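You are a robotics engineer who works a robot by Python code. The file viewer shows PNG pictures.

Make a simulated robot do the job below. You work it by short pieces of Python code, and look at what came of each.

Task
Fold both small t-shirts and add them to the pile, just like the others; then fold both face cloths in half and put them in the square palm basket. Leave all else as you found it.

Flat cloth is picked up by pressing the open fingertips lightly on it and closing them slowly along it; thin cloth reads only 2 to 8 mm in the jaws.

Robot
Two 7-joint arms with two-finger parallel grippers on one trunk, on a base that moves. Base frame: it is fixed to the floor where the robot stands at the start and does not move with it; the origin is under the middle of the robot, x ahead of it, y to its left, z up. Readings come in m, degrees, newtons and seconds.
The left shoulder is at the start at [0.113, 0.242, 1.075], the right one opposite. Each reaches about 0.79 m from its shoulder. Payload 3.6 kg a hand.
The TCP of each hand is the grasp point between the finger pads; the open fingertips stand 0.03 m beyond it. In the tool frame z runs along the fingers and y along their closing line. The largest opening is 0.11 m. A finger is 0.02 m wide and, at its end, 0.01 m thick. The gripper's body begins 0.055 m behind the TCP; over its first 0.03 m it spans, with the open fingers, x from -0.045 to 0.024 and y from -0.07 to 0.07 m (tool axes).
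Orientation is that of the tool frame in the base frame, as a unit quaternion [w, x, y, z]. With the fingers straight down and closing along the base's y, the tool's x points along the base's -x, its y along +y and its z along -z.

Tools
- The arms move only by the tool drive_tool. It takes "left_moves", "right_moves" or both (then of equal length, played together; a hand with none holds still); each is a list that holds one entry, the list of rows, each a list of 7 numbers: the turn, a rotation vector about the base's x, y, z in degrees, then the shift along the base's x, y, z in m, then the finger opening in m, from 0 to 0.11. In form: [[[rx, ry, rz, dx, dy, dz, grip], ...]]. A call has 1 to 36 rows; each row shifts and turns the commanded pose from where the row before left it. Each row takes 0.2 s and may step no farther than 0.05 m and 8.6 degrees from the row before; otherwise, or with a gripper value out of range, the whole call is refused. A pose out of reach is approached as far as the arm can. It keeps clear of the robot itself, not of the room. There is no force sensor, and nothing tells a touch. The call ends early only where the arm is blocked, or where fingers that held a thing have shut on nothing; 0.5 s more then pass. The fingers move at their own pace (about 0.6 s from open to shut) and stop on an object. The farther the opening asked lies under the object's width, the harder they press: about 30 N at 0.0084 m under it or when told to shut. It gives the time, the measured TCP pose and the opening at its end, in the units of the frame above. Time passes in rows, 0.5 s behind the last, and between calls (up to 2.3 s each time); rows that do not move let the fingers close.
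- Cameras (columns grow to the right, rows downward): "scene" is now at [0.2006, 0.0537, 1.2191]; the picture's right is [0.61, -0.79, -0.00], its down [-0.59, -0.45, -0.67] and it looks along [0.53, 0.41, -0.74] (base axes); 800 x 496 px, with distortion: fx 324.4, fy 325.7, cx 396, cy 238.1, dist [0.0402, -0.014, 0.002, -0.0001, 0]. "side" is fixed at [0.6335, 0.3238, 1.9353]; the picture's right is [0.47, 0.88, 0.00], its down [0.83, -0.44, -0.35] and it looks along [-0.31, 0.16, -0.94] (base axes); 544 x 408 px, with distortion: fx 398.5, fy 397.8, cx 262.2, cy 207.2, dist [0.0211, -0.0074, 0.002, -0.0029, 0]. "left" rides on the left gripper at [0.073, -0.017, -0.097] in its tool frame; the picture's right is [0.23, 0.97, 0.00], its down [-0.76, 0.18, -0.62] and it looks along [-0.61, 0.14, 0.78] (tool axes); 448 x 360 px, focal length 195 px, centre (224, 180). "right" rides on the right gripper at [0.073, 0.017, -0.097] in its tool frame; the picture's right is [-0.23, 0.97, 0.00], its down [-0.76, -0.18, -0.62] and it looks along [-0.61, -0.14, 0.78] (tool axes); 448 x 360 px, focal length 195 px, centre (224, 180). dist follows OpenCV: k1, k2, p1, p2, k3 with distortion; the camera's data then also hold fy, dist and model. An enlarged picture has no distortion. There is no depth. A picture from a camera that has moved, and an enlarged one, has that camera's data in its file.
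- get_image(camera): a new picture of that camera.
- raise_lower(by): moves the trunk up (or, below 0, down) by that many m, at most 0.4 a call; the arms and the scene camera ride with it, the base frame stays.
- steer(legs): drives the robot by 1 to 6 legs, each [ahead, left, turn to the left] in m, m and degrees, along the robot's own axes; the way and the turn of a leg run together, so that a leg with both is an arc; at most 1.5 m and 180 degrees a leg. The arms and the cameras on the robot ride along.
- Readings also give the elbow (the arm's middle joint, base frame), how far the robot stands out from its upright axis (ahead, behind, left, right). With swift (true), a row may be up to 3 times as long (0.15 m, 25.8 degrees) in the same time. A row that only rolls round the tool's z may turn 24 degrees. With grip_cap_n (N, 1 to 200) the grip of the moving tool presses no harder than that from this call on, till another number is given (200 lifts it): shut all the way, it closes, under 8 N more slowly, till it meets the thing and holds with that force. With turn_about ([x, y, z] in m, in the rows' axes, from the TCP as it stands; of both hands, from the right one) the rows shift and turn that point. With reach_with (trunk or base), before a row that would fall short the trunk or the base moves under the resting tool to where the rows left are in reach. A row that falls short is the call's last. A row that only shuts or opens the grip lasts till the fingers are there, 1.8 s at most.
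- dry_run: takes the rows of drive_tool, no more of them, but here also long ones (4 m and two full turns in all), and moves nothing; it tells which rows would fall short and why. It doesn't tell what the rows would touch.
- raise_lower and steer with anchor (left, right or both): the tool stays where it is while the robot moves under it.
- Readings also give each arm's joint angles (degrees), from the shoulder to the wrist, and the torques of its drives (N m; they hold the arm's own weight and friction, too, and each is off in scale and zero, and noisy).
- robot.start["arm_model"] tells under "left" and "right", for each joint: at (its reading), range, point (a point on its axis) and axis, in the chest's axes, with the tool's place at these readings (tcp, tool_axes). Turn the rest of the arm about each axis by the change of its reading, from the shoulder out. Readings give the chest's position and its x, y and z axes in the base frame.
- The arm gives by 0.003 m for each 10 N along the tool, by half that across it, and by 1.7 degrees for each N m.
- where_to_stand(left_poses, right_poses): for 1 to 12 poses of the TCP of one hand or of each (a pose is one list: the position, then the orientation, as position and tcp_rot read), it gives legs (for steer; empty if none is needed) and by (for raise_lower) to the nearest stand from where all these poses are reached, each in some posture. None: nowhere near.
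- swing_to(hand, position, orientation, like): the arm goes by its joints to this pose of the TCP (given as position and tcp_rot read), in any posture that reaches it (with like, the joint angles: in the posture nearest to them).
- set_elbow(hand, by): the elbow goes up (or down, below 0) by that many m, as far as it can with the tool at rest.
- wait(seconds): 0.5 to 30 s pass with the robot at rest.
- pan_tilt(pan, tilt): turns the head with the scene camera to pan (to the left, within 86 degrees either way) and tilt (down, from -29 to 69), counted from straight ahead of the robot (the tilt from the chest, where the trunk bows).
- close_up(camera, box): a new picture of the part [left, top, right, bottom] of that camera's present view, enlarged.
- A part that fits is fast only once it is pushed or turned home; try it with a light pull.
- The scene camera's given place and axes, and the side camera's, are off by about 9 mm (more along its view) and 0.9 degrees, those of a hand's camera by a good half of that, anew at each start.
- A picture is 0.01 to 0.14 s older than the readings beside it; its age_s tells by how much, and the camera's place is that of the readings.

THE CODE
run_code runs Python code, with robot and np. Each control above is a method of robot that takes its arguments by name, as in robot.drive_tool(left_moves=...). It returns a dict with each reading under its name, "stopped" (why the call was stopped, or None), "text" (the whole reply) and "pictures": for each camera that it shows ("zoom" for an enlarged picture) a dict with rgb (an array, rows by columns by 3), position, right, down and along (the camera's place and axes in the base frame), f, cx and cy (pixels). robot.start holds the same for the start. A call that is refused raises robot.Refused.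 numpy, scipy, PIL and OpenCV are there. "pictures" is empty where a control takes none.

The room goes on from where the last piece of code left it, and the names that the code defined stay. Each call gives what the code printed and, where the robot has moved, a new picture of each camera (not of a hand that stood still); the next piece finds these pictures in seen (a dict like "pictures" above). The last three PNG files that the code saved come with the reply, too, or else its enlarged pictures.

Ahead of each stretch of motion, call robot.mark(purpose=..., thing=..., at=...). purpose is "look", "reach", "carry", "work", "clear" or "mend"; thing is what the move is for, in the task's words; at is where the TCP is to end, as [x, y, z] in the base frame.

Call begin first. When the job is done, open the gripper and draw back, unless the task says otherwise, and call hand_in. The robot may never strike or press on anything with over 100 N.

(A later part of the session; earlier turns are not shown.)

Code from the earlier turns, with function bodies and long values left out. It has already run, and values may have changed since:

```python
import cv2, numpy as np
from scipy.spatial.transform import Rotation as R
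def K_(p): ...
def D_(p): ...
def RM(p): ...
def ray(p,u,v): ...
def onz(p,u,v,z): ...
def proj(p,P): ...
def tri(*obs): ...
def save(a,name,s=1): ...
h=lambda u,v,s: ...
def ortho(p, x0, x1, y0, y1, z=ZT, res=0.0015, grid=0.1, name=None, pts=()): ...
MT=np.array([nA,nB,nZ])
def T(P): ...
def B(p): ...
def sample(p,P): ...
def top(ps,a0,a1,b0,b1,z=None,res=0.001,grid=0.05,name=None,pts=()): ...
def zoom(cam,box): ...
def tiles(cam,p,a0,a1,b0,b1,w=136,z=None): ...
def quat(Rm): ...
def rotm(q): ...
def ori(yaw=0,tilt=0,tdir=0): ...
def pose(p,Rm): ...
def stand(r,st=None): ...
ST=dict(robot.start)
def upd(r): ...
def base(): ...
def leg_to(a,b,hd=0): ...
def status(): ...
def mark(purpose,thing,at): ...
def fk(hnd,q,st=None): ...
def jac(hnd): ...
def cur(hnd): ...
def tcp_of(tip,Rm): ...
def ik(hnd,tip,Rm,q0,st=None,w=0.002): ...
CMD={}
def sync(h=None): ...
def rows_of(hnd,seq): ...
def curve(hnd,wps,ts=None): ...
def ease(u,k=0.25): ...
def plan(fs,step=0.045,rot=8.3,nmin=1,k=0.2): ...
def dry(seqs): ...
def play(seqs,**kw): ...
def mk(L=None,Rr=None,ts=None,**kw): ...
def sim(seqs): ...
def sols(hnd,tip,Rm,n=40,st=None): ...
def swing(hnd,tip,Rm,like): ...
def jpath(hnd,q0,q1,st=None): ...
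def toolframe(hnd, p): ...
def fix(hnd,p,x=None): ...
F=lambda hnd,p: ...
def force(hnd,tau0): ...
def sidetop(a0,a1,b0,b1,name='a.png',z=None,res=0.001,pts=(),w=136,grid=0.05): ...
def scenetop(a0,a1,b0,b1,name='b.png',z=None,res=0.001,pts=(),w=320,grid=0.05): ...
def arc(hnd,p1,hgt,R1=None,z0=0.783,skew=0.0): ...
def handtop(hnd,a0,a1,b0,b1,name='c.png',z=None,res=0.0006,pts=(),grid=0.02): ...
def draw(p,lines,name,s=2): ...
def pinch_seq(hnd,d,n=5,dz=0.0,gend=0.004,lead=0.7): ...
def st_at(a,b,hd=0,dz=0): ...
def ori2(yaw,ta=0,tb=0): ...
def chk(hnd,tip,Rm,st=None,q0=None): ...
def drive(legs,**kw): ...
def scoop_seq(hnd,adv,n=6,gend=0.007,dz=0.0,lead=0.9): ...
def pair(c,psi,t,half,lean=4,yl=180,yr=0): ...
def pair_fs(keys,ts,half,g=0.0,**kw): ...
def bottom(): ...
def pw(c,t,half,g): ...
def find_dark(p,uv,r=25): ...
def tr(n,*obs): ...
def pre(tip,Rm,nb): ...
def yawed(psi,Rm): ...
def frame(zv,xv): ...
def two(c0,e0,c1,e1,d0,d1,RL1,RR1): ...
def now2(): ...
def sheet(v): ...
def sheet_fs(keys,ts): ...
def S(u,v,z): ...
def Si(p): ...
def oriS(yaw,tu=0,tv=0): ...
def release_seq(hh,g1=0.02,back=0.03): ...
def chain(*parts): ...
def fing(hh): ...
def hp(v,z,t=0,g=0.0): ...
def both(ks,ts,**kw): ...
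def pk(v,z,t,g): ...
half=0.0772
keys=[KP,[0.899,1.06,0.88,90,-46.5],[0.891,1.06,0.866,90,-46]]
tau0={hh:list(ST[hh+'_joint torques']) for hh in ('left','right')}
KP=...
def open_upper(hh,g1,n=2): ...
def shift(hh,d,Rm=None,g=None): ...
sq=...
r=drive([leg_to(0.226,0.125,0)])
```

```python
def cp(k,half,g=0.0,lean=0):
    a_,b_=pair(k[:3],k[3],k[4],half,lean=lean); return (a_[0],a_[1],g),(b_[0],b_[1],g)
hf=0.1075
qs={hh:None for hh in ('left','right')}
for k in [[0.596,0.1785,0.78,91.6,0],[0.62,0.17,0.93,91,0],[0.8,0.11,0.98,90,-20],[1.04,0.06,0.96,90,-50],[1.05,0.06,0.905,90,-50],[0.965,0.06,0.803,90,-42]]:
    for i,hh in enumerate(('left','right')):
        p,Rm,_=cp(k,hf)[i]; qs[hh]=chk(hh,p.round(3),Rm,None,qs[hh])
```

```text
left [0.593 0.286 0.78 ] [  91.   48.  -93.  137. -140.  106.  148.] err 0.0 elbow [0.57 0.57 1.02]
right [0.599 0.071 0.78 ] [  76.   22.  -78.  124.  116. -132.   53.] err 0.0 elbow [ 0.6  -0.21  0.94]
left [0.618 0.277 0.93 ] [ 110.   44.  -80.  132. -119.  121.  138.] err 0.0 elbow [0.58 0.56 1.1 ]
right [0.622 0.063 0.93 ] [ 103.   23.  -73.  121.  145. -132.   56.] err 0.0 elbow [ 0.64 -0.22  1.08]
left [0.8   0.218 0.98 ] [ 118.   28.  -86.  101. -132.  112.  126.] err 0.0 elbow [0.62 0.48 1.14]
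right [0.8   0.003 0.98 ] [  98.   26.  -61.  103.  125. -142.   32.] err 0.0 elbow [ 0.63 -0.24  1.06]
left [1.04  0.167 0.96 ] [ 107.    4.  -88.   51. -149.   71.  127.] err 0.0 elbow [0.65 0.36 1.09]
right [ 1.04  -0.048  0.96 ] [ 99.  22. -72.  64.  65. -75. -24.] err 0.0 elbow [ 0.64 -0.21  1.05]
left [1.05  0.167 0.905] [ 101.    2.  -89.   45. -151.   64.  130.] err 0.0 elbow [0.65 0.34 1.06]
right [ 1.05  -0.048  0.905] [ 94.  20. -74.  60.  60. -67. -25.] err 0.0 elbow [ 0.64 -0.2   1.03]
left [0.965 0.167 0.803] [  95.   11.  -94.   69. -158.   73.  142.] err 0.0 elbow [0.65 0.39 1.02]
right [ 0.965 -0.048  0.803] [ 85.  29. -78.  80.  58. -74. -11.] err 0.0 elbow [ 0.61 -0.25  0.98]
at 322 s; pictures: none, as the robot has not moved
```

```python
def both2(ks,ts,**kw): return mk(L=[k[0] for k in ks],Rr=[k[1] for k in ks],ts=ts,**kw)
sq=both2([cp([0.66,0.174,0.87,89,-12],0.105,0.036),cp([0.596,0.1785,0.802,91.6,0],hf,0.036)],[1.3,2.2],step=0.04); sim(sq); r=dry(sq)
if 'every row' in r['text']:
    mark('reach','pink face cloth',[0.593,0.286,0.83]); play(sq); tau0={hh:list(ST[hh+'_joint torques']) for hh in ('left','right')}; status()
    handtop('left',0.44,0.75,0.20,0.36,'c.png',z=0.782,res=0.0004,pts=[q[:2] for q in fing('left')])
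    handtop('right',0.44,0.75,0.0,0.16,'d.png',z=0.782,res=0.0004,pts=[q[:2] for q in fing('right')])
    print(fing('left'),fing('right'))
```

```text
left 3 [ 105.   46.  -87.  133. -138.  110.  139.] 0.0 elbow [0.58 0.57 1.08]
left 7 [  94.   48.  -91.  138. -137.  109.  147.] 0.0 elbow [0.57 0.57 1.03]
right 3 [  93.   22.  -75.  124.  122. -136.   59.] 0.0 elbow [ 0.63 -0.21  1.02]
right 7 [  80.   22.  -78.  125.  121. -133.   56.] 0.0 elbow [ 0.61 -0.21  0.96]
8 rows: every row is in reach
left cmd [0.593 0.286 0.802] is [0.5938 0.2856 0.8022] gap 0.0362 tau [10.78, 1.29, 5.91, 0.81]
right cmd [0.599 0.071 0.802] is [0.5983 0.0704 0.8022] gap 0.0357 tau [15.94, -1.05, 5.2, 1.43]
t 325.0 base [ 0.2271  0.1241 -0.1   ] chest [0.3201 0.1217 1.0807]
left tcp [0.5937 0.2855 0.8322] tip [0.5938 0.2856 0.8022] z [ 0.  0. -1.] y [1.   0.03 0.  ] gap 0.0362
   q [92.8, 47.8, -89.7, 138.1, -137.7, 110.1, 146.6] tau [10.78, 1.29, 5.91, 0.81, 0.03, 0.01, 0.06] elbow [0.568 0.573 1.027]
right tcp [0.5983 0.0705 0.8322] tip [0.5983 0.0704 0.8022] z [-0. -0. -1.] y [-1.   -0.03  0.  ] gap 0.0357
   q [79.9, 21.7, -77.3, 125.6, 121.6, -133.5, 56.1] tau [15.94, -1.05, 5.2, 1.43, -0.02, -0.08, 0.03] elbow [ 0.612 -0.21   0.954]
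[array([0.6118, 0.2861, 0.8022]), array([0.5757, 0.2851, 0.8022]), array([0.6218, 0.2863, 0.8022]), array([0.5657, 0.2848, 0.8022])] [array([0.5804, 0.0699, 0.8022]), array([0.6161, 0.0709, 0.8022]), array([0.5704, 0.0696, 0.8022]), array([0.6261, 0.0712, 0.8022])]
at 325 s; pictures: scene, right, left, side, c.png, d.png
```

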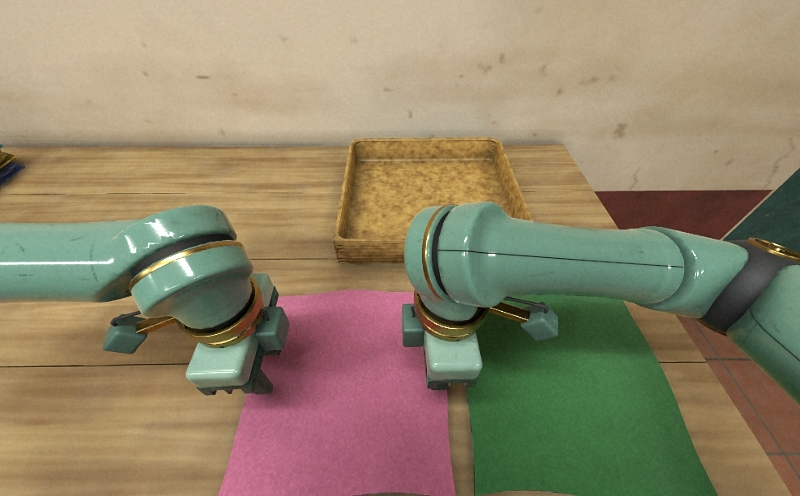

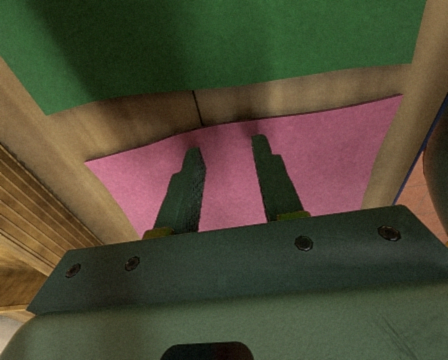

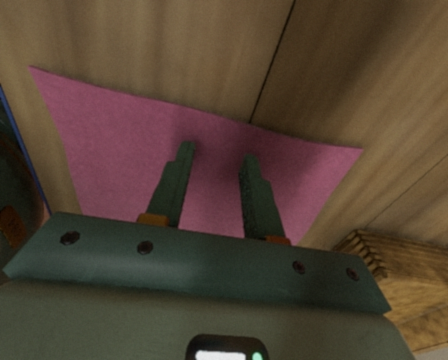

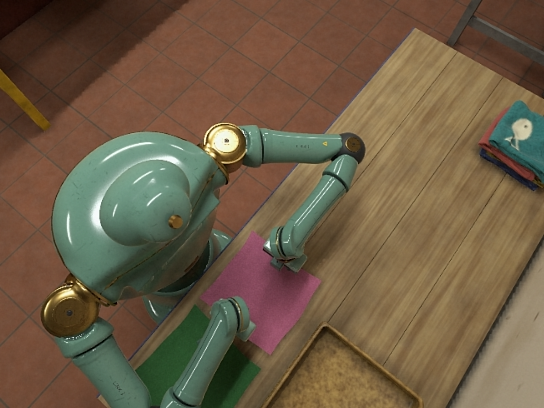

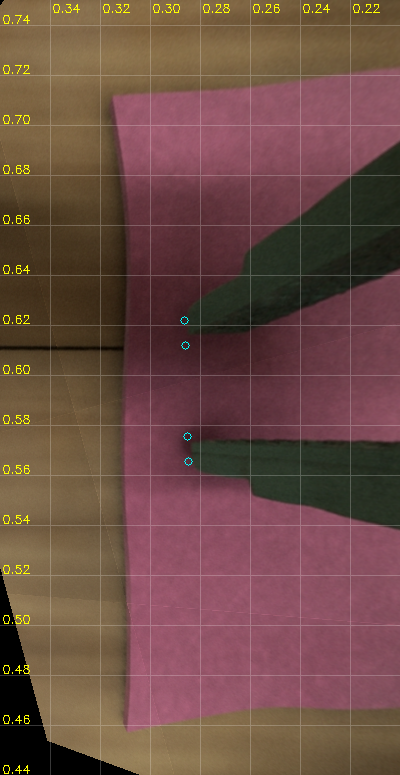

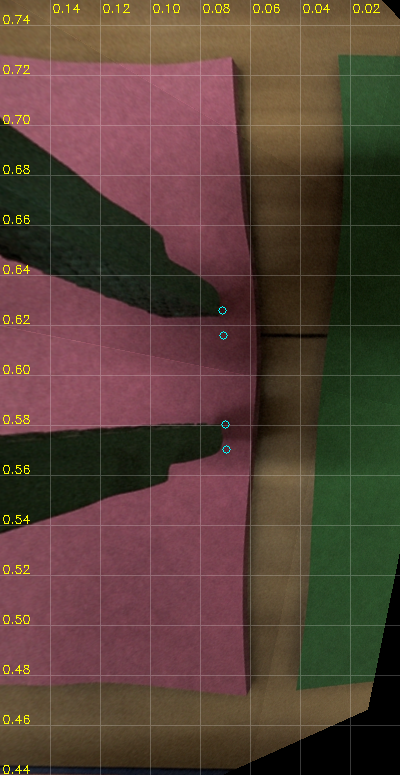

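```python
RL=CMD['left'][1];RR=CMD['right'][1]
mark('reach','pink face cloth',[0.588,0.29,0.81])
sq=mk(L=[([0.588,0.290,0.79],RL,0.036),([0.5875,0.290,0.779],RL,0.036)],Rr=[([0.6003,0.076,0.79],RR,0.036),([0.6005,0.076,0.779],RR,0.036)],ts=[1,2],step=0.012)
play(sq); print([force(hh,tau0[hh]).round(1) for hh in ('left','right')])
sq={hh:pinch_seq(hh,[0,0],n=6,gend=0.005,lead=0.0) for hh in ('left','right')}
play(sq); print([force(hh,tau0[hh]).round(1) for hh in ('left','right')])
handtop('left',0.44,0.75,0.20,0.36,'c.png',z=0.782,res=0.0004,pts=[cur('left')[0][:2]])
handtop('right',0.44,0.75,0.0,0.16,'d.png',z=0.782,res=0.0004,pts=[cur('right')[0][:2]])
```

```text
left cmd [0.5875 0.29   0.779 ] is [0.5882 0.2898 0.784 ] gap 0.0362 tau [6.26, 0.02, 1.92, 0.65]
right cmd [0.6005 0.076  0.779 ] is [0.6    0.0755 0.7828] gap 0.0357 tau [12.02, -1.13, 2.58, 1.44]
[array([ 2.6,  4.2, 16.2]), array([ 4.4, -0.9,  9.1])]
left cmd [0.5875 0.29   0.779 ] is [0.5884 0.2895 0.7842] gap 0.0045 tau [6.87, 1.18, 2.53, 0.75]
right cmd [0.6005 0.076  0.779 ] is [0.6001 0.0762 0.7832] gap 0.0045 tau [11.86, 0.5, 3.21, 0.72]
[array([ 3. ,  0.4, 12.3]), array([2.1, 1.9, 9.8])]
at 329 s; pictures: scene, right, left, side, c.png, d.png
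```

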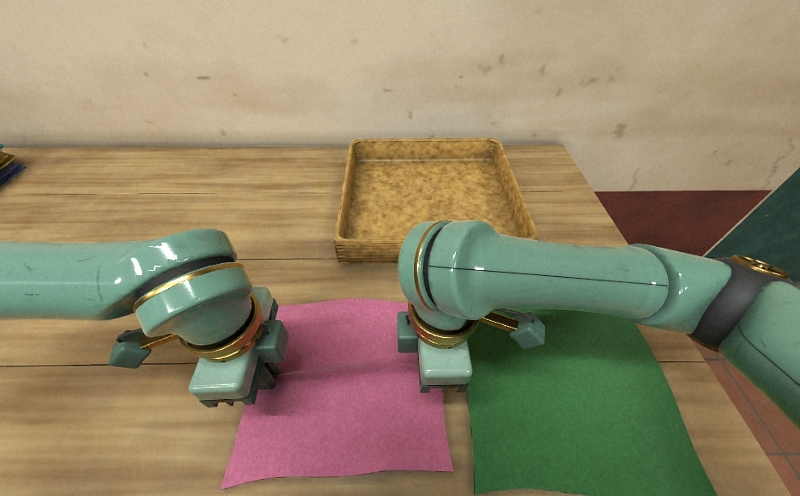

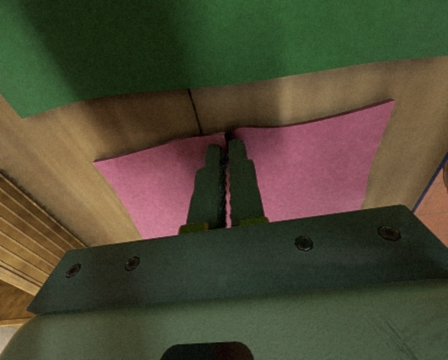

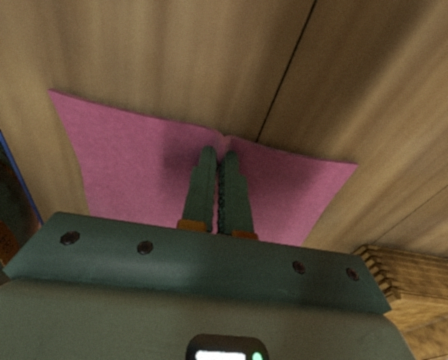

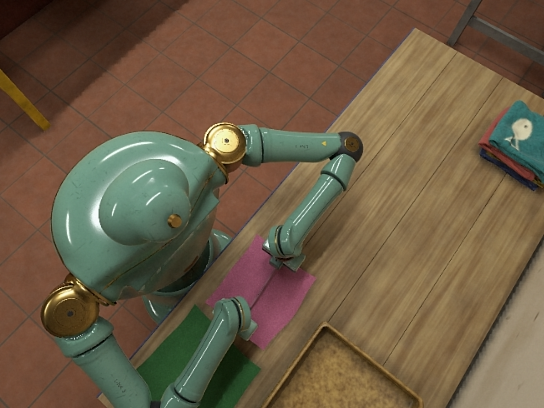

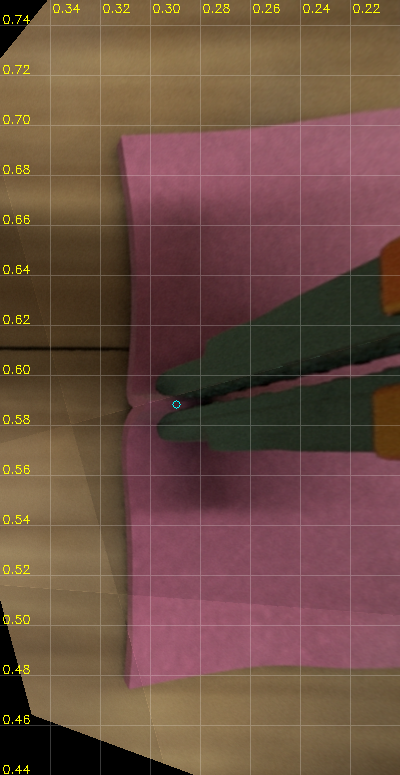

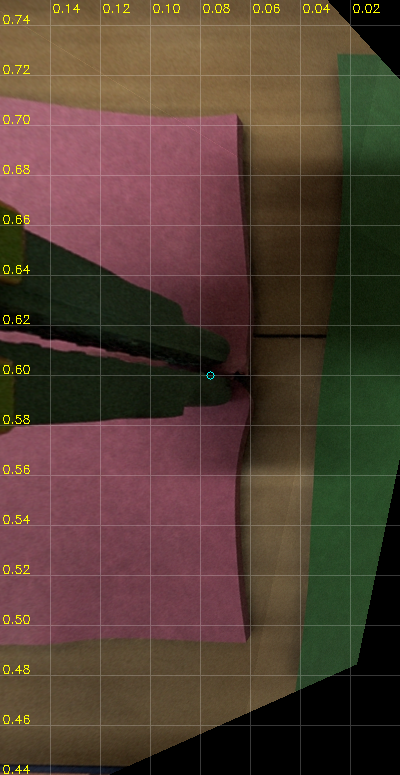

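```python
pl=np.array(CMD['left'][0]);pr=np.array(CMD['right'][0]); c0=(pl+pr)/2; d=pl-pr; hf=np.linalg.norm(d)/2; ps=np.degrees(np.arctan2(d[1],d[0])); print(c0,hf,ps)
keys=[[*c0,ps,0],[c0[0]+0.002,c0[1],0.86,ps,0],[0.62,0.175,0.93,92.5,-3],[0.72,0.14,0.975,91,-14],[0.80,0.11,0.982,90.5,-22]]
sq=plan(pair_fs(keys,[1.3,2.4,3.6,4.5],hf+0.0005,lean=0),step=0.03); sim(sq); r=dry(sq)
if 'every row' in r['text']:
    mark('work','pink face cloth',[0.79,0.217,1.01]); play(sq); KP=keys[-1]
    for hh in ('left','right'): save(robot.get_image(camera=hh)['pictures'][hh]['rgb'],hh+'.png',1.8)
    save(zoom('scene',[270,90,560,290])['rgb'],'z1.png',1.3)
```

```text
[0.594 0.183 0.779] 0.1071972480990067 93.47631274920114
left 3 [  94.   49.  -89.  139. -136.  110.  148.] 0.0 elbow [0.56 0.58 1.03]
left 7 [ 103.   49.  -82.  139. -126.  117.  145.] 0.0 elbow [0.57 0.58 1.07]
left 11 [ 112.   45.  -79.  132. -122.  122.  139.] 0.0 elbow [0.58 0.56 1.11]
left 15 [ 118.   36.  -83.  115. -129.  118.  131.] 0.0 elbow [0.6  0.52 1.14]
left 19 [ 117.   29.  -85.  103. -135.  113.  128.] 0.0 elbow [0.62 0.49 1.14]
left 20 [ 117.   29.  -85.  103. -135.  112.  128.] 0.0 elbow [0.62 0.49 1.14]
right 3 [  82.   21.  -77.  124.  123. -133.   54.] 0.0 elbow [ 0.62 -0.21  0.96]
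right 7 [  94.   20.  -75.  125.  136. -132.   57.] 0.0 elbow [ 0.63 -0.2   1.03]
right 11 [ 104.   22.  -72.  121.  144. -134.   56.] 0.0 elbow [ 0.63 -0.22  1.08]
right 15 [ 103.   26.  -66.  112.  136. -142.   45.] 0.0 elbow [ 0.63 -0.24  1.08]
right 19 [  96.   26.  -58.  104.  124. -146.   34.] 0.0 elbow [ 0.63 -0.23  1.05]
right 20 [  96.   26.  -58.  104.  124. -146.   33.] 0.0 elbow [ 0.63 -0.23  1.05]
21 rows: every row is in reach
left cmd [0.7991 0.2177 0.982 ] is [0.7997 0.2169 0.9824] gap 0.0043 tau [15.94, 0.97, 7.07, -1.7]
right cmd [0.8009 0.0023 0.982 ] is [0.8003 0.0023 0.9821] gap 0.004 tau [20.08, 0.5, 6.1, 0.35]
at 335 s; pictures: scene, right, left, side, left.png, right.png, z1.png
```

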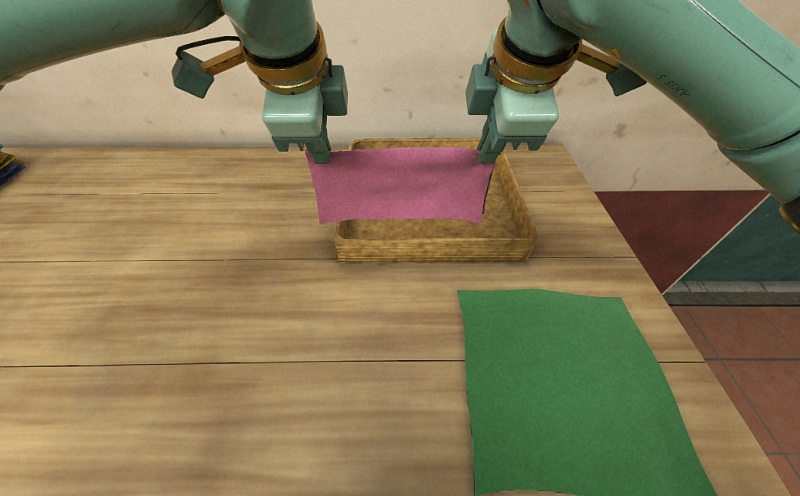

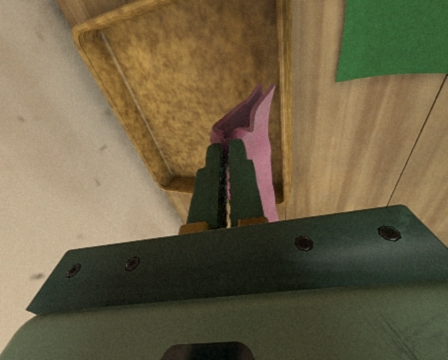

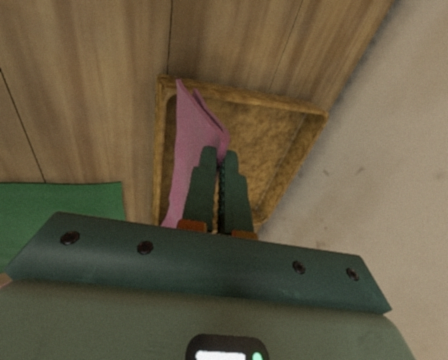

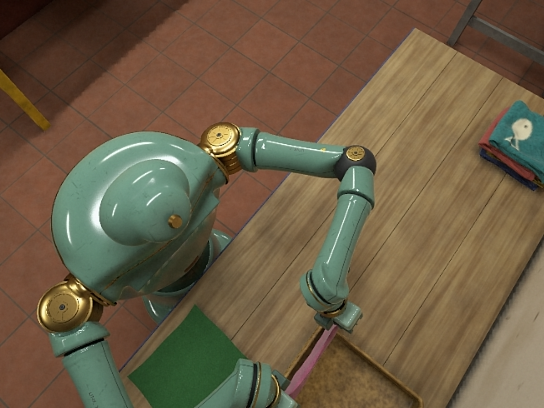

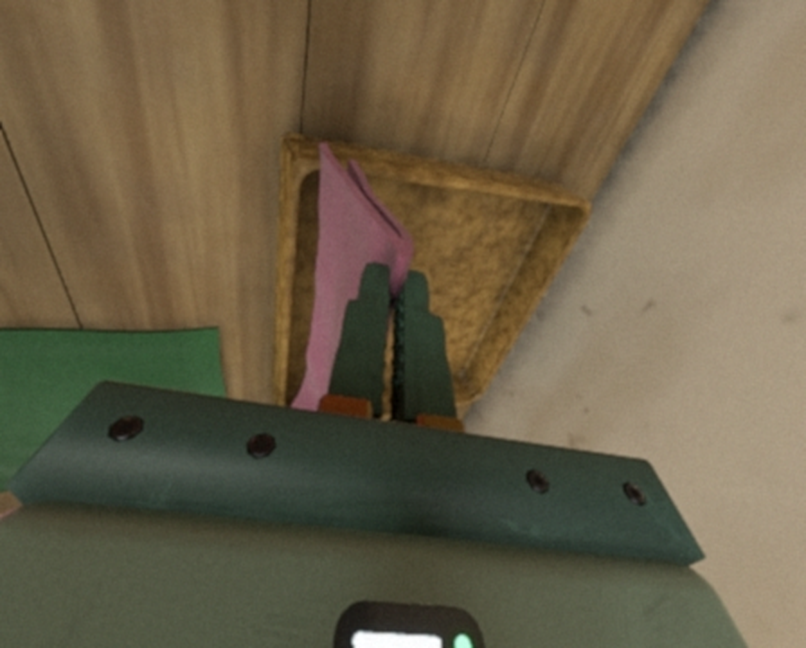

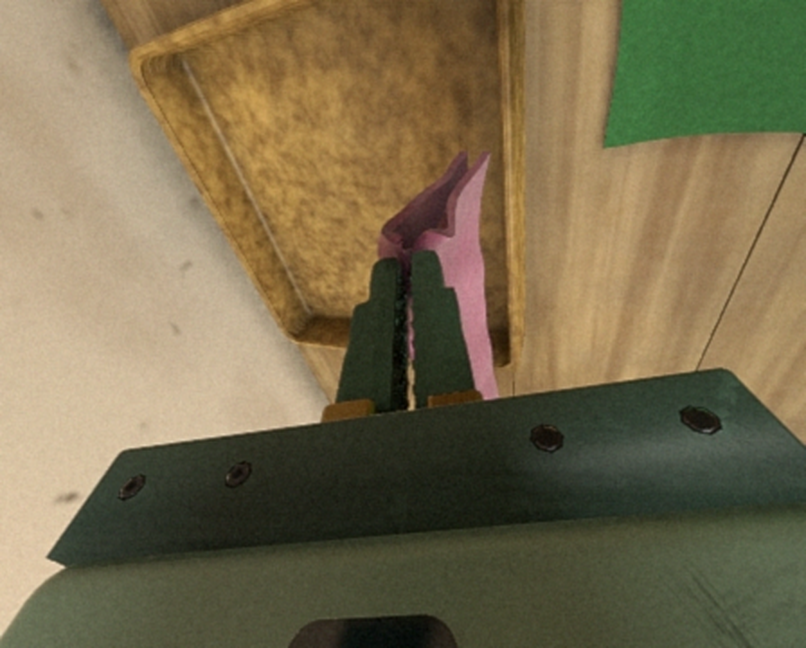

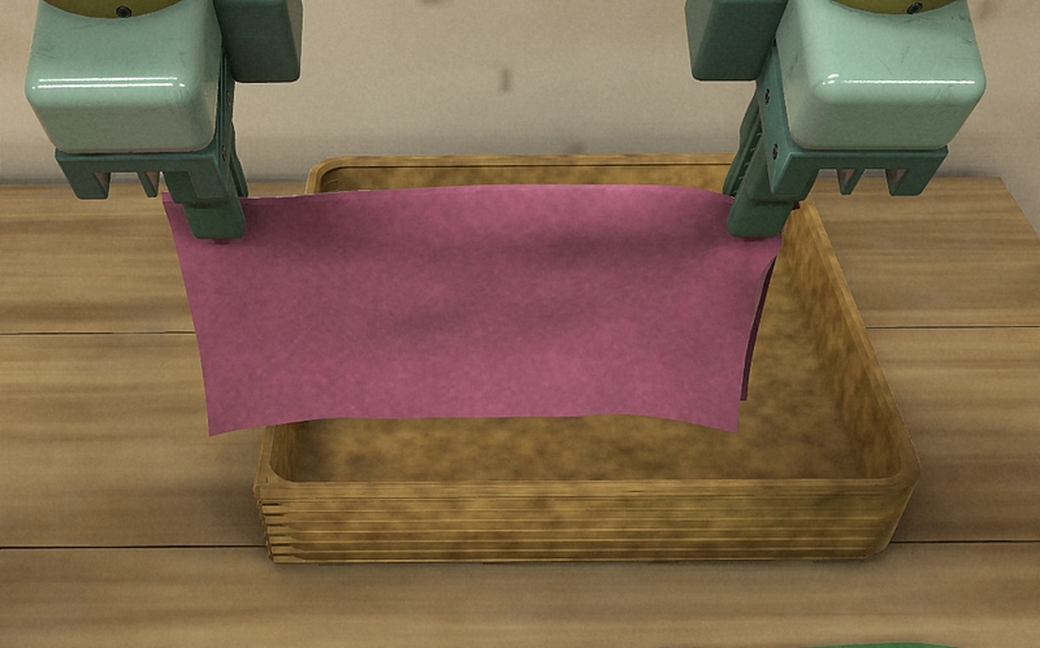

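```python
L_=F('left',seen['left']);R_=F('right',seen['right']);S_=seen['scene']
zs=zoom('scene',[270,90,560,290])
tr('NL rim',(zs,*h(257,487,1.3)),(L_,*h(288,137,1.8)))
tr('FL rim',(zs,*h(316,160,1.3)),(L_,*h(588,203,1.8)))
for n,uv in [('NL',(255,487)),('NR',(919,474)),('FL',(314,160))]: print(n,T(onz(zs,*h(*uv,1.3),0.832)).round(3))
for n,uv in [('NL',(272,562)),('NR',(880,555))]: print(n,'bottom',T(onz(zs,*h(*uv,1.3),0.779)).round(3))
print('FR rim',T(onz(R_,*h(131,54,1.8),0.832)).round(3))
tr('cloth L',(zs,*h(209,436,1.3)),(L_,*h(322,142,1.8)))
tr('cloth R',(zs,*h(738,432,1.3)),(R_,*h(488,153,1.8)))
tr('cloth R far',(zs,*h(745,400,1.3)),(R_,*h(463,152,1.8)))
handtop('right',0.75,1.15,-0.14,0.26,'c.png',z=0.784,res=0.0006,grid=0.05)
handtop('left',0.75,1.15,-0.14,0.26,'d.png',z=0.784,res=0.0006,grid=0.05)
```

```text
NL rim [0.78  0.224 0.836] [0.0095, 0.0095]
FL rim [1.084 0.215 0.83 ] [0.0039, 0.0039]
NL [0.791 0.219 0.832]
NR [ 0.798 -0.11   0.832]
FL [1.088 0.215 0.832]
NL bottom [0.785 0.217 0.779]
NR bottom [ 0.788 -0.103  0.779]
FR rim [ 1.087 -0.111  0.832]
cloth L [0.792 0.237 0.865] [0.0024, 0.0024]
cloth R [ 0.79  -0.01   0.871] [0.0014, 0.0014]
cloth R far [ 0.803 -0.014  0.879] [0.0011, 0.0011]
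at 336 s; pictures: c.png, d.png
```

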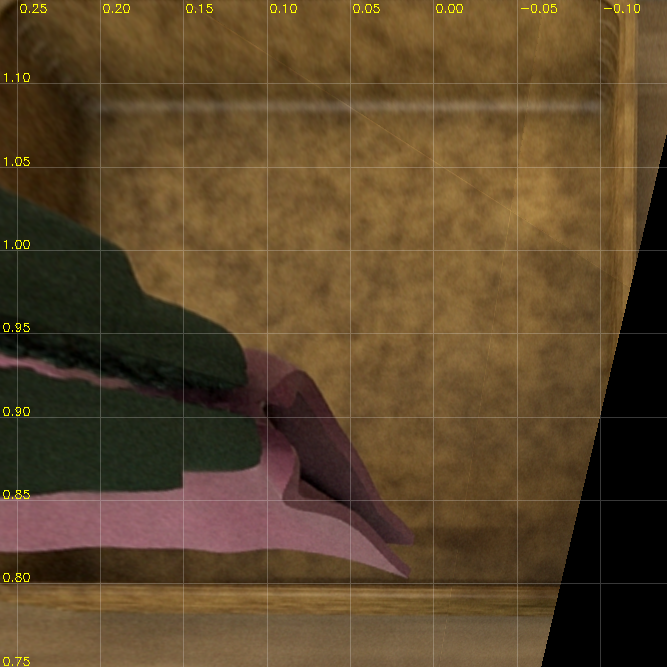

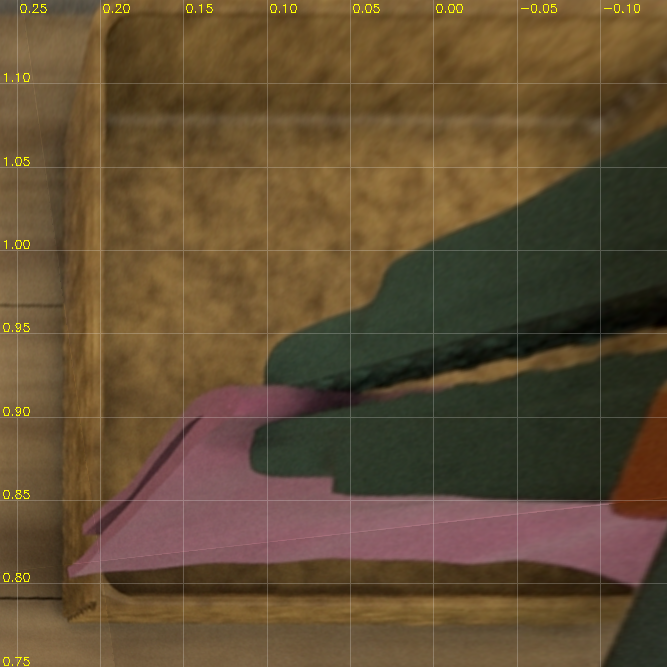

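```python
hf2=hf+0.0005
keys=[KP,[0.93,0.068,0.975,90,-36],[1.035,0.053,0.955,90,-46],[1.062,0.052,0.93,90,-49],[1.064,0.052,0.905,90,-49]]
sq=plan(pair_fs(keys,[1.3,2.5,3.1,3.7],hf2,lean=0),step=0.035); sim(sq); r=dry(sq)
if 'every row' in r['text']:
    mark('carry','pink face cloth',[1.04,0.16,0.925]); play(sq); KP=keys[-1]
    for hh in ('left','right'): save(robot.get_image(camera=hh)['pictures'][hh]['rgb'],hh+'.png',1.8)
    zs=zoom('scene',[320,90,540,260]); save(zs['rgb'],'z1.png',1.3)
```

```text
left 3 [ 114.   20.  -87.   87. -142.  102.  126.] 0.0 elbow [0.64 0.44 1.13]
left 7 [ 108.    6.  -85.   55. -148.   80.  122.] 0.0 elbow [0.65 0.36 1.09]
left 11 [ 101.   -5.  -83.   31. -149.   62.  121.] 0.0 elbow [0.65 0.31 1.06]
left 13 [ 100.   -5.  -83.   30. -149.   61.  121.] 0.0 elbow [0.65 0.3  1.06]
right 3 [  89.   24.  -50.   94.   95. -131.    6.] 0.0 elbow [ 0.63 -0.23  1.01]
right 7 [ 89.  18. -51.  68.  64. -94. -27.] 0.0 elbow [ 0.63 -0.2   1.01]
right 11 [ 89.  14. -54.  52.  52. -72. -37.] 0.0 elbow [ 0.64 -0.17  1.01]
right 13 [ 88.  14. -55.  52.  51. -70. -37.] 0.0 elbow [ 0.64 -0.17  1.  ]
14 rows: every row is in reach
left cmd [1.064  0.1597 0.905 ] is [1.0633 0.1589 0.9047] gap 0.0042 tau [21.37, 1.29, 3.9, -0.51]
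right cmd [ 1.064  -0.0557  0.905 ] is [ 1.0636 -0.0563  0.9048] gap 0.0039 tau [25.4, 1.59, 4.01, 2.9]
at 340 s; pictures: scene, right, left, side, left.png, right.png, z1.png
```

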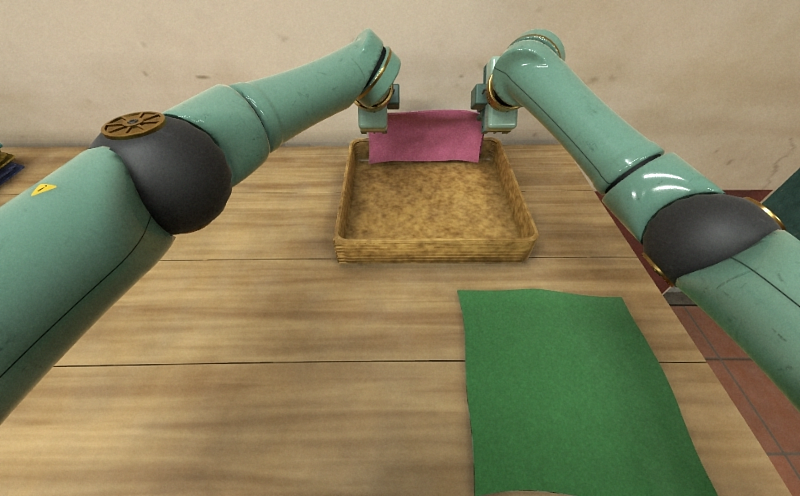

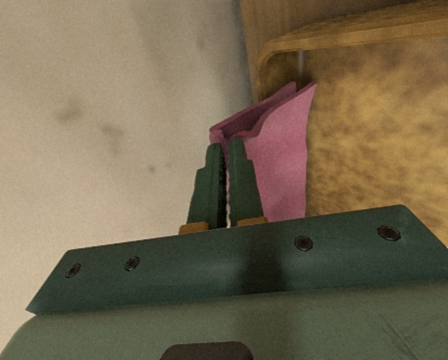

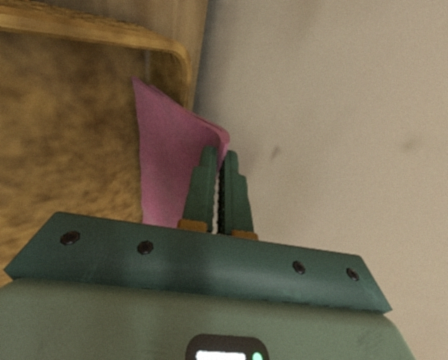

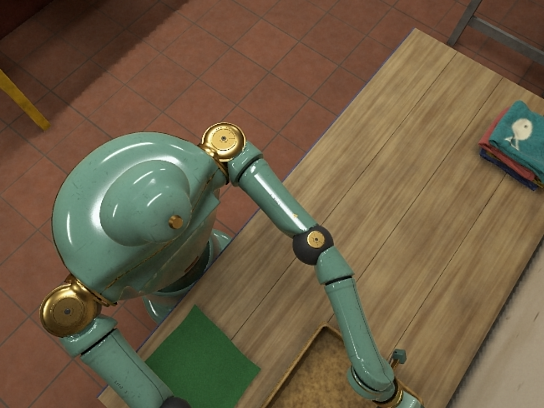

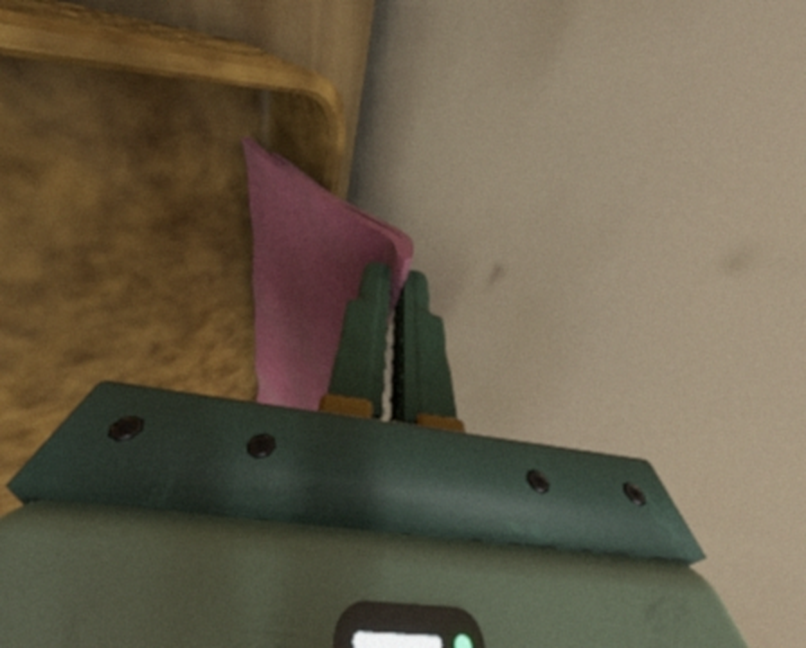

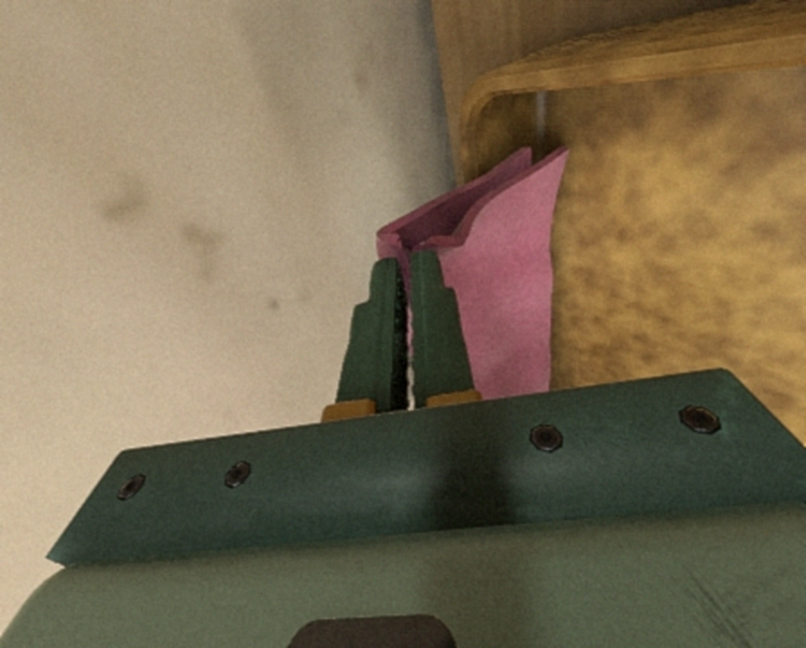

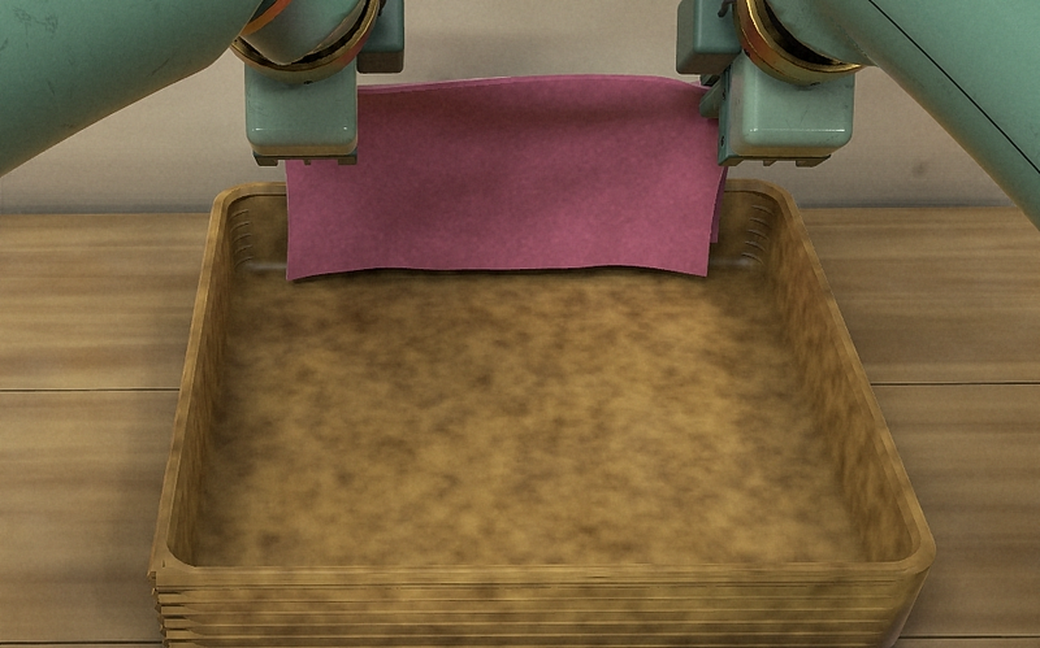

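```python
L_=F('left',seen['left']);R_=F('right',seen['right'])
tr('cloth L',(zs,*h(287,280,1.3)),(L_,*h(245,138,1.8)))
tr('cloth R',(zs,*h(707,277,1.3)),(R_,*h(568,148,1.8)))
tr('cloth R far',(zs,*h(716,243,1.3)),(R_,*h(528,147,1.8)))
for z in (0.780,0.784,0.788): print(z,T(onz(zs,*h(262,266,1.3),z)).round(3),T(onz(R_,*h(541,110,1.8),z)).round(3),T(onz(L_,*h(266,110,1.8),z)).round(3))
keys=[KP,[1.052,0.052,0.894,90,-47],[1.03,0.052,0.88,90,-45],[0.998,0.052,0.848,90,-43],[0.975,0.052,0.825,90,-42]]
sq=plan(pair_fs(keys,[0.8,1.8,3.3,4.5],hf2,lean=0),step=0.016); sim(sq); r=dry(sq)
```

```text
cloth L [1.07  0.178 0.781] [0.0001, 0.0001]
cloth R [ 1.062 -0.068  0.789] [0.0021, 0.0021]
cloth R far [ 1.076 -0.073  0.803] [0.0022, 0.0022]
0.78 [1.085 0.194 0.78 ] [ 1.085 -0.082  0.78 ] [1.083 0.192 0.78 ]
0.784 [1.079 0.194 0.784] [ 1.082 -0.083  0.784] [1.08  0.193 0.784]
0.788 [1.073 0.193 0.788] [ 1.08  -0.084  0.788] [1.078 0.194 0.788]
left 3 [ 102.    1.  -92.   44. -145.   65.  128.] 0.0 elbow [0.65 0.34 1.06]
left 7 [ 100.    7.  -96.   61. -150.   71.  138.] 0.0 elbow [0.65 0.37 1.05]
left 10 [  99.    9.  -97.   66. -152.   72.  141.] 0.0 elbow [0.65 0.38 1.04]
right 3 [ 82.  15. -47.  61.  50. -80. -35.] 0.0 elbow [ 0.63 -0.18  0.97]
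right 7 [ 74.  19. -47.  74.  51. -86. -28.] 0.0 elbow [ 0.61 -0.2   0.94]
right 10 [ 70.  21. -47.  79.  51. -88. -26.] 0.0 elbow [ 0.59 -0.21  0.92]
11 rows: every row is in reach
at 340 s; pictures: scene, side
```

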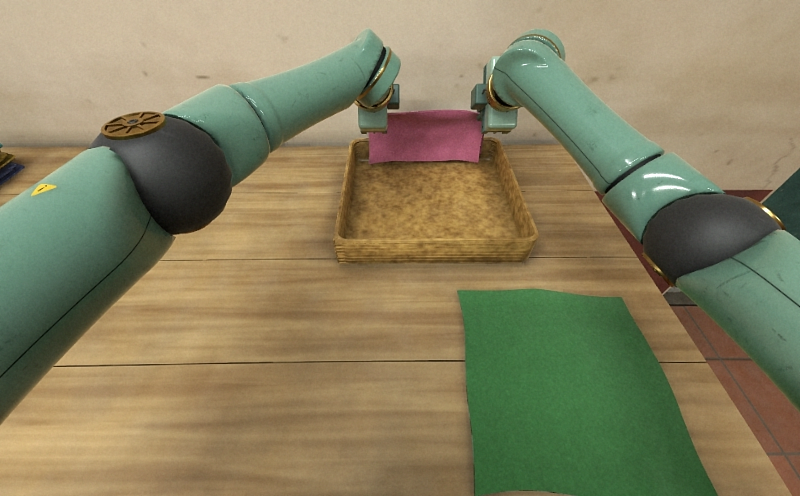

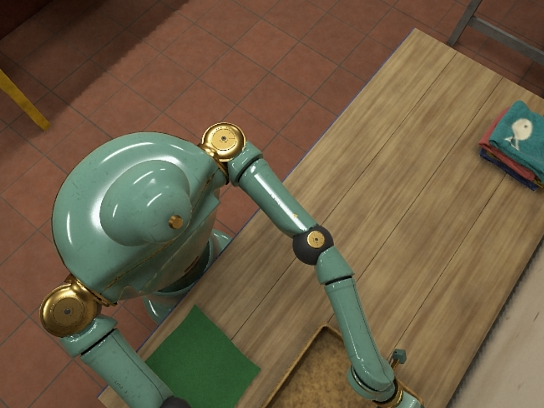

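```python
mark('carry','pink face cloth',[0.955,0.16,0.847]); play(sq); KP=keys[-1]; status(); tau0={hh:list(ST[hh+'_joint torques']) for hh in ('left','right')}
for hh in ('left','right'): save(robot.get_image(camera=hh)['pictures'][hh]['rgb'],hh+'.png',1.8)
zs=zoom('scene',[320,110,540,270]); save(zs['rgb'],'z1.png',1.3)
```

```text
left cmd [0.975  0.1597 0.825 ] is [0.9751 0.159  0.8254] gap 0.0042 tau [18.91, 1.34, 6.71, -0.98]
right cmd [ 0.975  -0.0557  0.825 ] is [ 0.9746 -0.0561  0.8252] gap 0.0039 tau [21.98, 2.22, 4.94, 2.86]
t 342.4 base [ 0.2272  0.1241 -0.1   ] chest [0.3203 0.1211 1.0806]
left tcp [0.9549 0.1591 0.8476] tip [0.9751 0.159  0.8254] z [ 0.67 -0.   -0.74] y [ 0.74 -0.    0.67] gap 0.0042
   q [98.6, 9.5, -96.6, 66.4, -153.1, 72.3, 141.4] tau [18.91, 1.34, 6.71, -0.98, -0.49, -0.01, -0.03] elbow [0.65  0.385 1.038]
right tcp [ 0.9544 -0.0561  0.8474] tip [ 0.9746 -0.0561  0.8252] z [ 0.67  0.   -0.74] y [-0.74 -0.   -0.67] gap 0.0039
   q [69.8, 21.1, -46.8, 79.1, 50.5, -87.8, -26.0] tau [21.98, 2.22, 4.94, 2.86, -0.4, -0.08, -0.03] elbow [ 0.593 -0.214  0.92 ]
at 342 s; pictures: scene, right, left, side, left.png, right.png, z1.png
```

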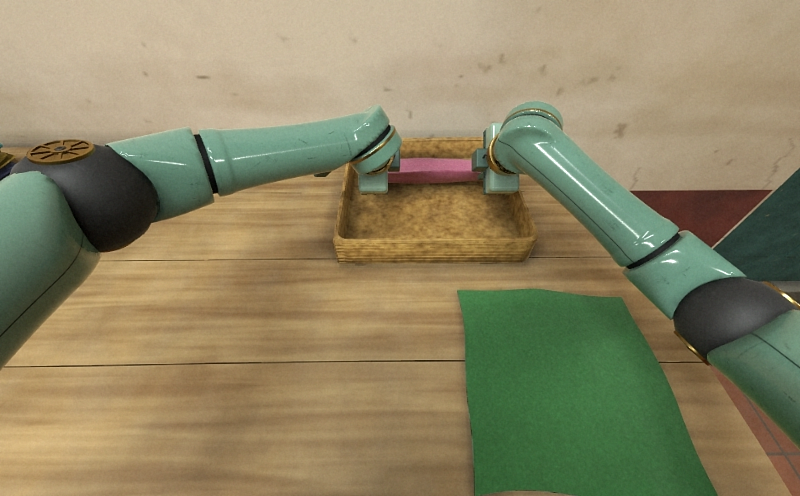

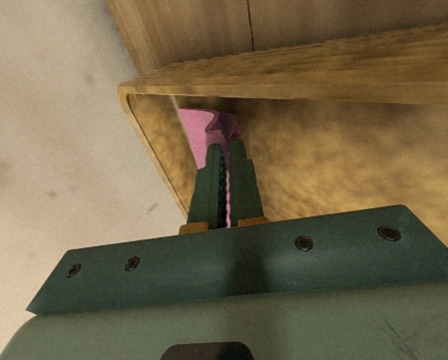

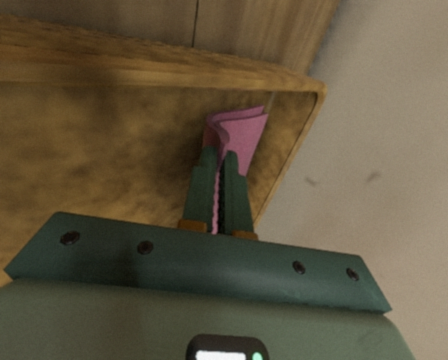

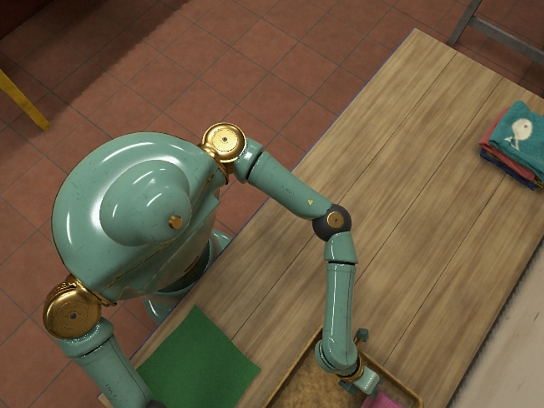

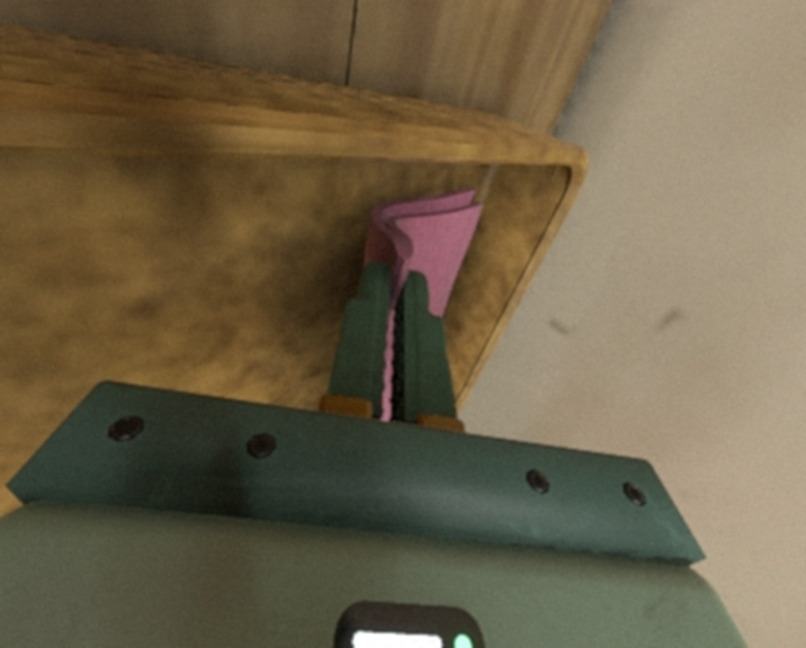

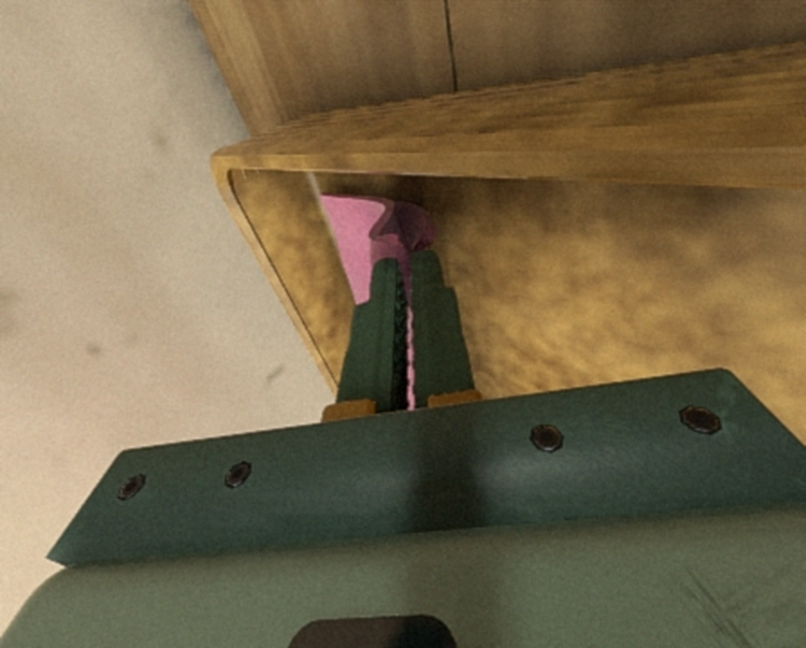

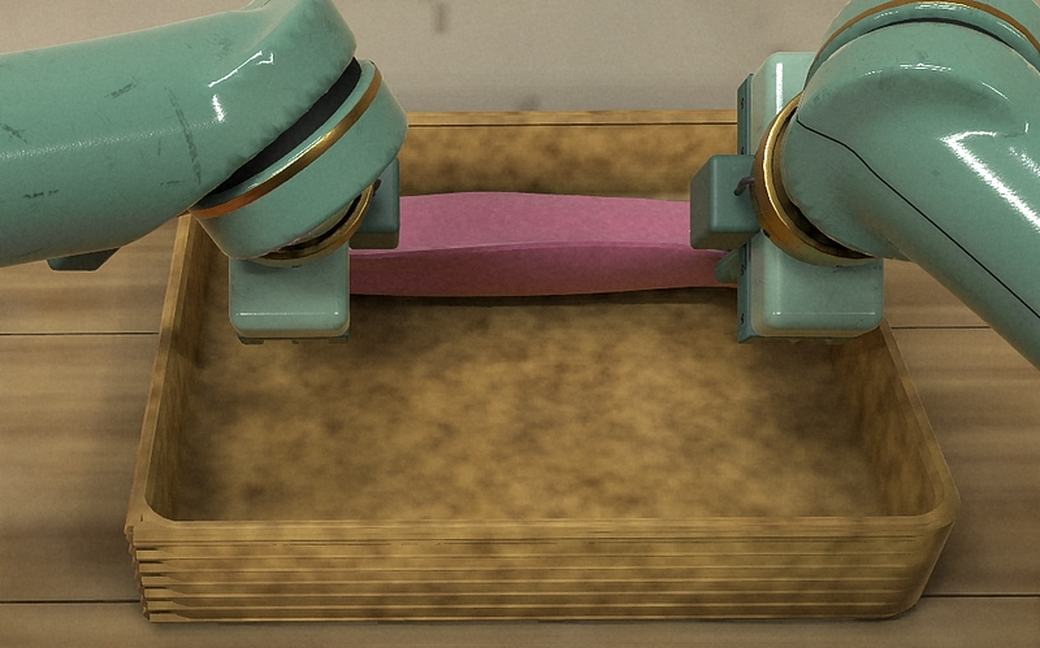

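```python
def open_upper(hh,g1,g0=0.004):
    p,Rm,g=CMD[hh]; p=np.array(p); M=MT@Rm; y=M[:,1]; y=y if y[2]>0 else -y
    return [(p+y*(0.013-g0)/2,Rm,0.013),(p+y*(g1-g0)/2,Rm,g1),(p+y*(g1-g0)/2,Rm,g1)]
sq=chain(lambda:plan(pair_fs([KP,[0.961,0.052,0.81,90,-41.5],[0.954,0.052,0.801,90,-41]],[1,1.7],hf2,lean=0),step=0.014),
  lambda:{hh:open_upper(hh,0.02) for hh in ('left','right')},
  lambda:both2([cp([0.944,0.052,0.812,90,-41],hf2,0.02),cp([0.922,0.052,0.835,90,-39],hf2,0.024),cp([0.87,0.052,0.90,90,-28],hf2,0.036)],[1,2,3.5],step=0.028))
sim(sq); r=dry(sq)
if 'every row' in r['text']:
    mark('carry','pink face cloth',[0.934,0.16,0.824]); n=len(sq['left'])
    play(sq); status()
    for hh in ('left','right'): save(robot.get_image(camera=hh)['pictures'][hh]['rgb'],hh+'.png',1.8)
    zs=zoom('scene',[320,110,540,270]); save(zs['rgb'],'z1.png',1.3)
```

```text
right 3 [ 67.  22. -47.  82.  50. -88. -24.] 0.0 elbow [ 0.58 -0.22  0.91]
right 7 [ 66.  23. -47.  84.  51. -90. -23.] 0.0 elbow [ 0.58 -0.22  0.91]
right 11 [  68.   25.  -44.   95.   66. -110.  -13.] 0.0 elbow [ 0.58 -0.24  0.92]
right 14 [  76.   27.  -45.   99.   89. -130.    2.] 0.0 elbow [ 0.6  -0.25  0.95]
left 3 [  97.   11.  -98.   70. -155.   73.  144.] 0.0 elbow [0.65 0.39 1.03]
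left 7 [  98.   11.  -98.   72. -155.   75.  145.] 0.0 elbow [0.65 0.39 1.03]
left 11 [ 104.   15.  -97.   83. -149.   85.  142.] 0.0 elbow [0.65 0.41 1.07]
left 14 [ 111.   17.  -95.   88. -139.   94.  136.] 0.0 elbow [0.65 0.42 1.11]
15 rows: every row is in reach
right cmd [ 0.87   -0.0557  0.9   ] is [ 0.8699 -0.0566  0.8995] gap 0.0354 tau [21.25, 1.72, 4.81, 2.7]
left cmd [0.87   0.1597 0.9   ] is [0.8702 0.1598 0.9001] gap 0.0345 tau [17.97, 0.09, 7.42, -0.95]
t 345.8 base [ 0.2271  0.1241 -0.1   ] chest [0.3202 0.1214 1.0811]
left tcp [0.8561 0.1598 0.9266] tip [0.8702 0.1598 0.9001] z [ 0.47 -0.   -0.88] y [ 0.88 -0.    0.47] gap 0.0345
   q [111.3, 16.6, -95.1, 88.0, -139.1, 94.0, 136.5] tau [17.97, 0.09, 7.42, -0.95, -0.4, -0.23, -0.06] elbow [0.646 0.422 1.107]
right tcp [ 0.8558 -0.0566  0.926 ] tip [ 0.8699 -0.0566  0.8995] z [ 0.47  0.   -0.88] y [-0.88  0.   -0.47] gap 0.0354
   q [75.1, 26.7, -44.1, 99.4, 88.8, -130.3, 2.0] tau [21.25, 1.72, 4.81, 2.7, -0.2, -0.15, 0.05] elbow [ 0.597 -0.243  0.951]
at 346 s; pictures: scene, right, left, side, left.png, right.png, z1.png
```

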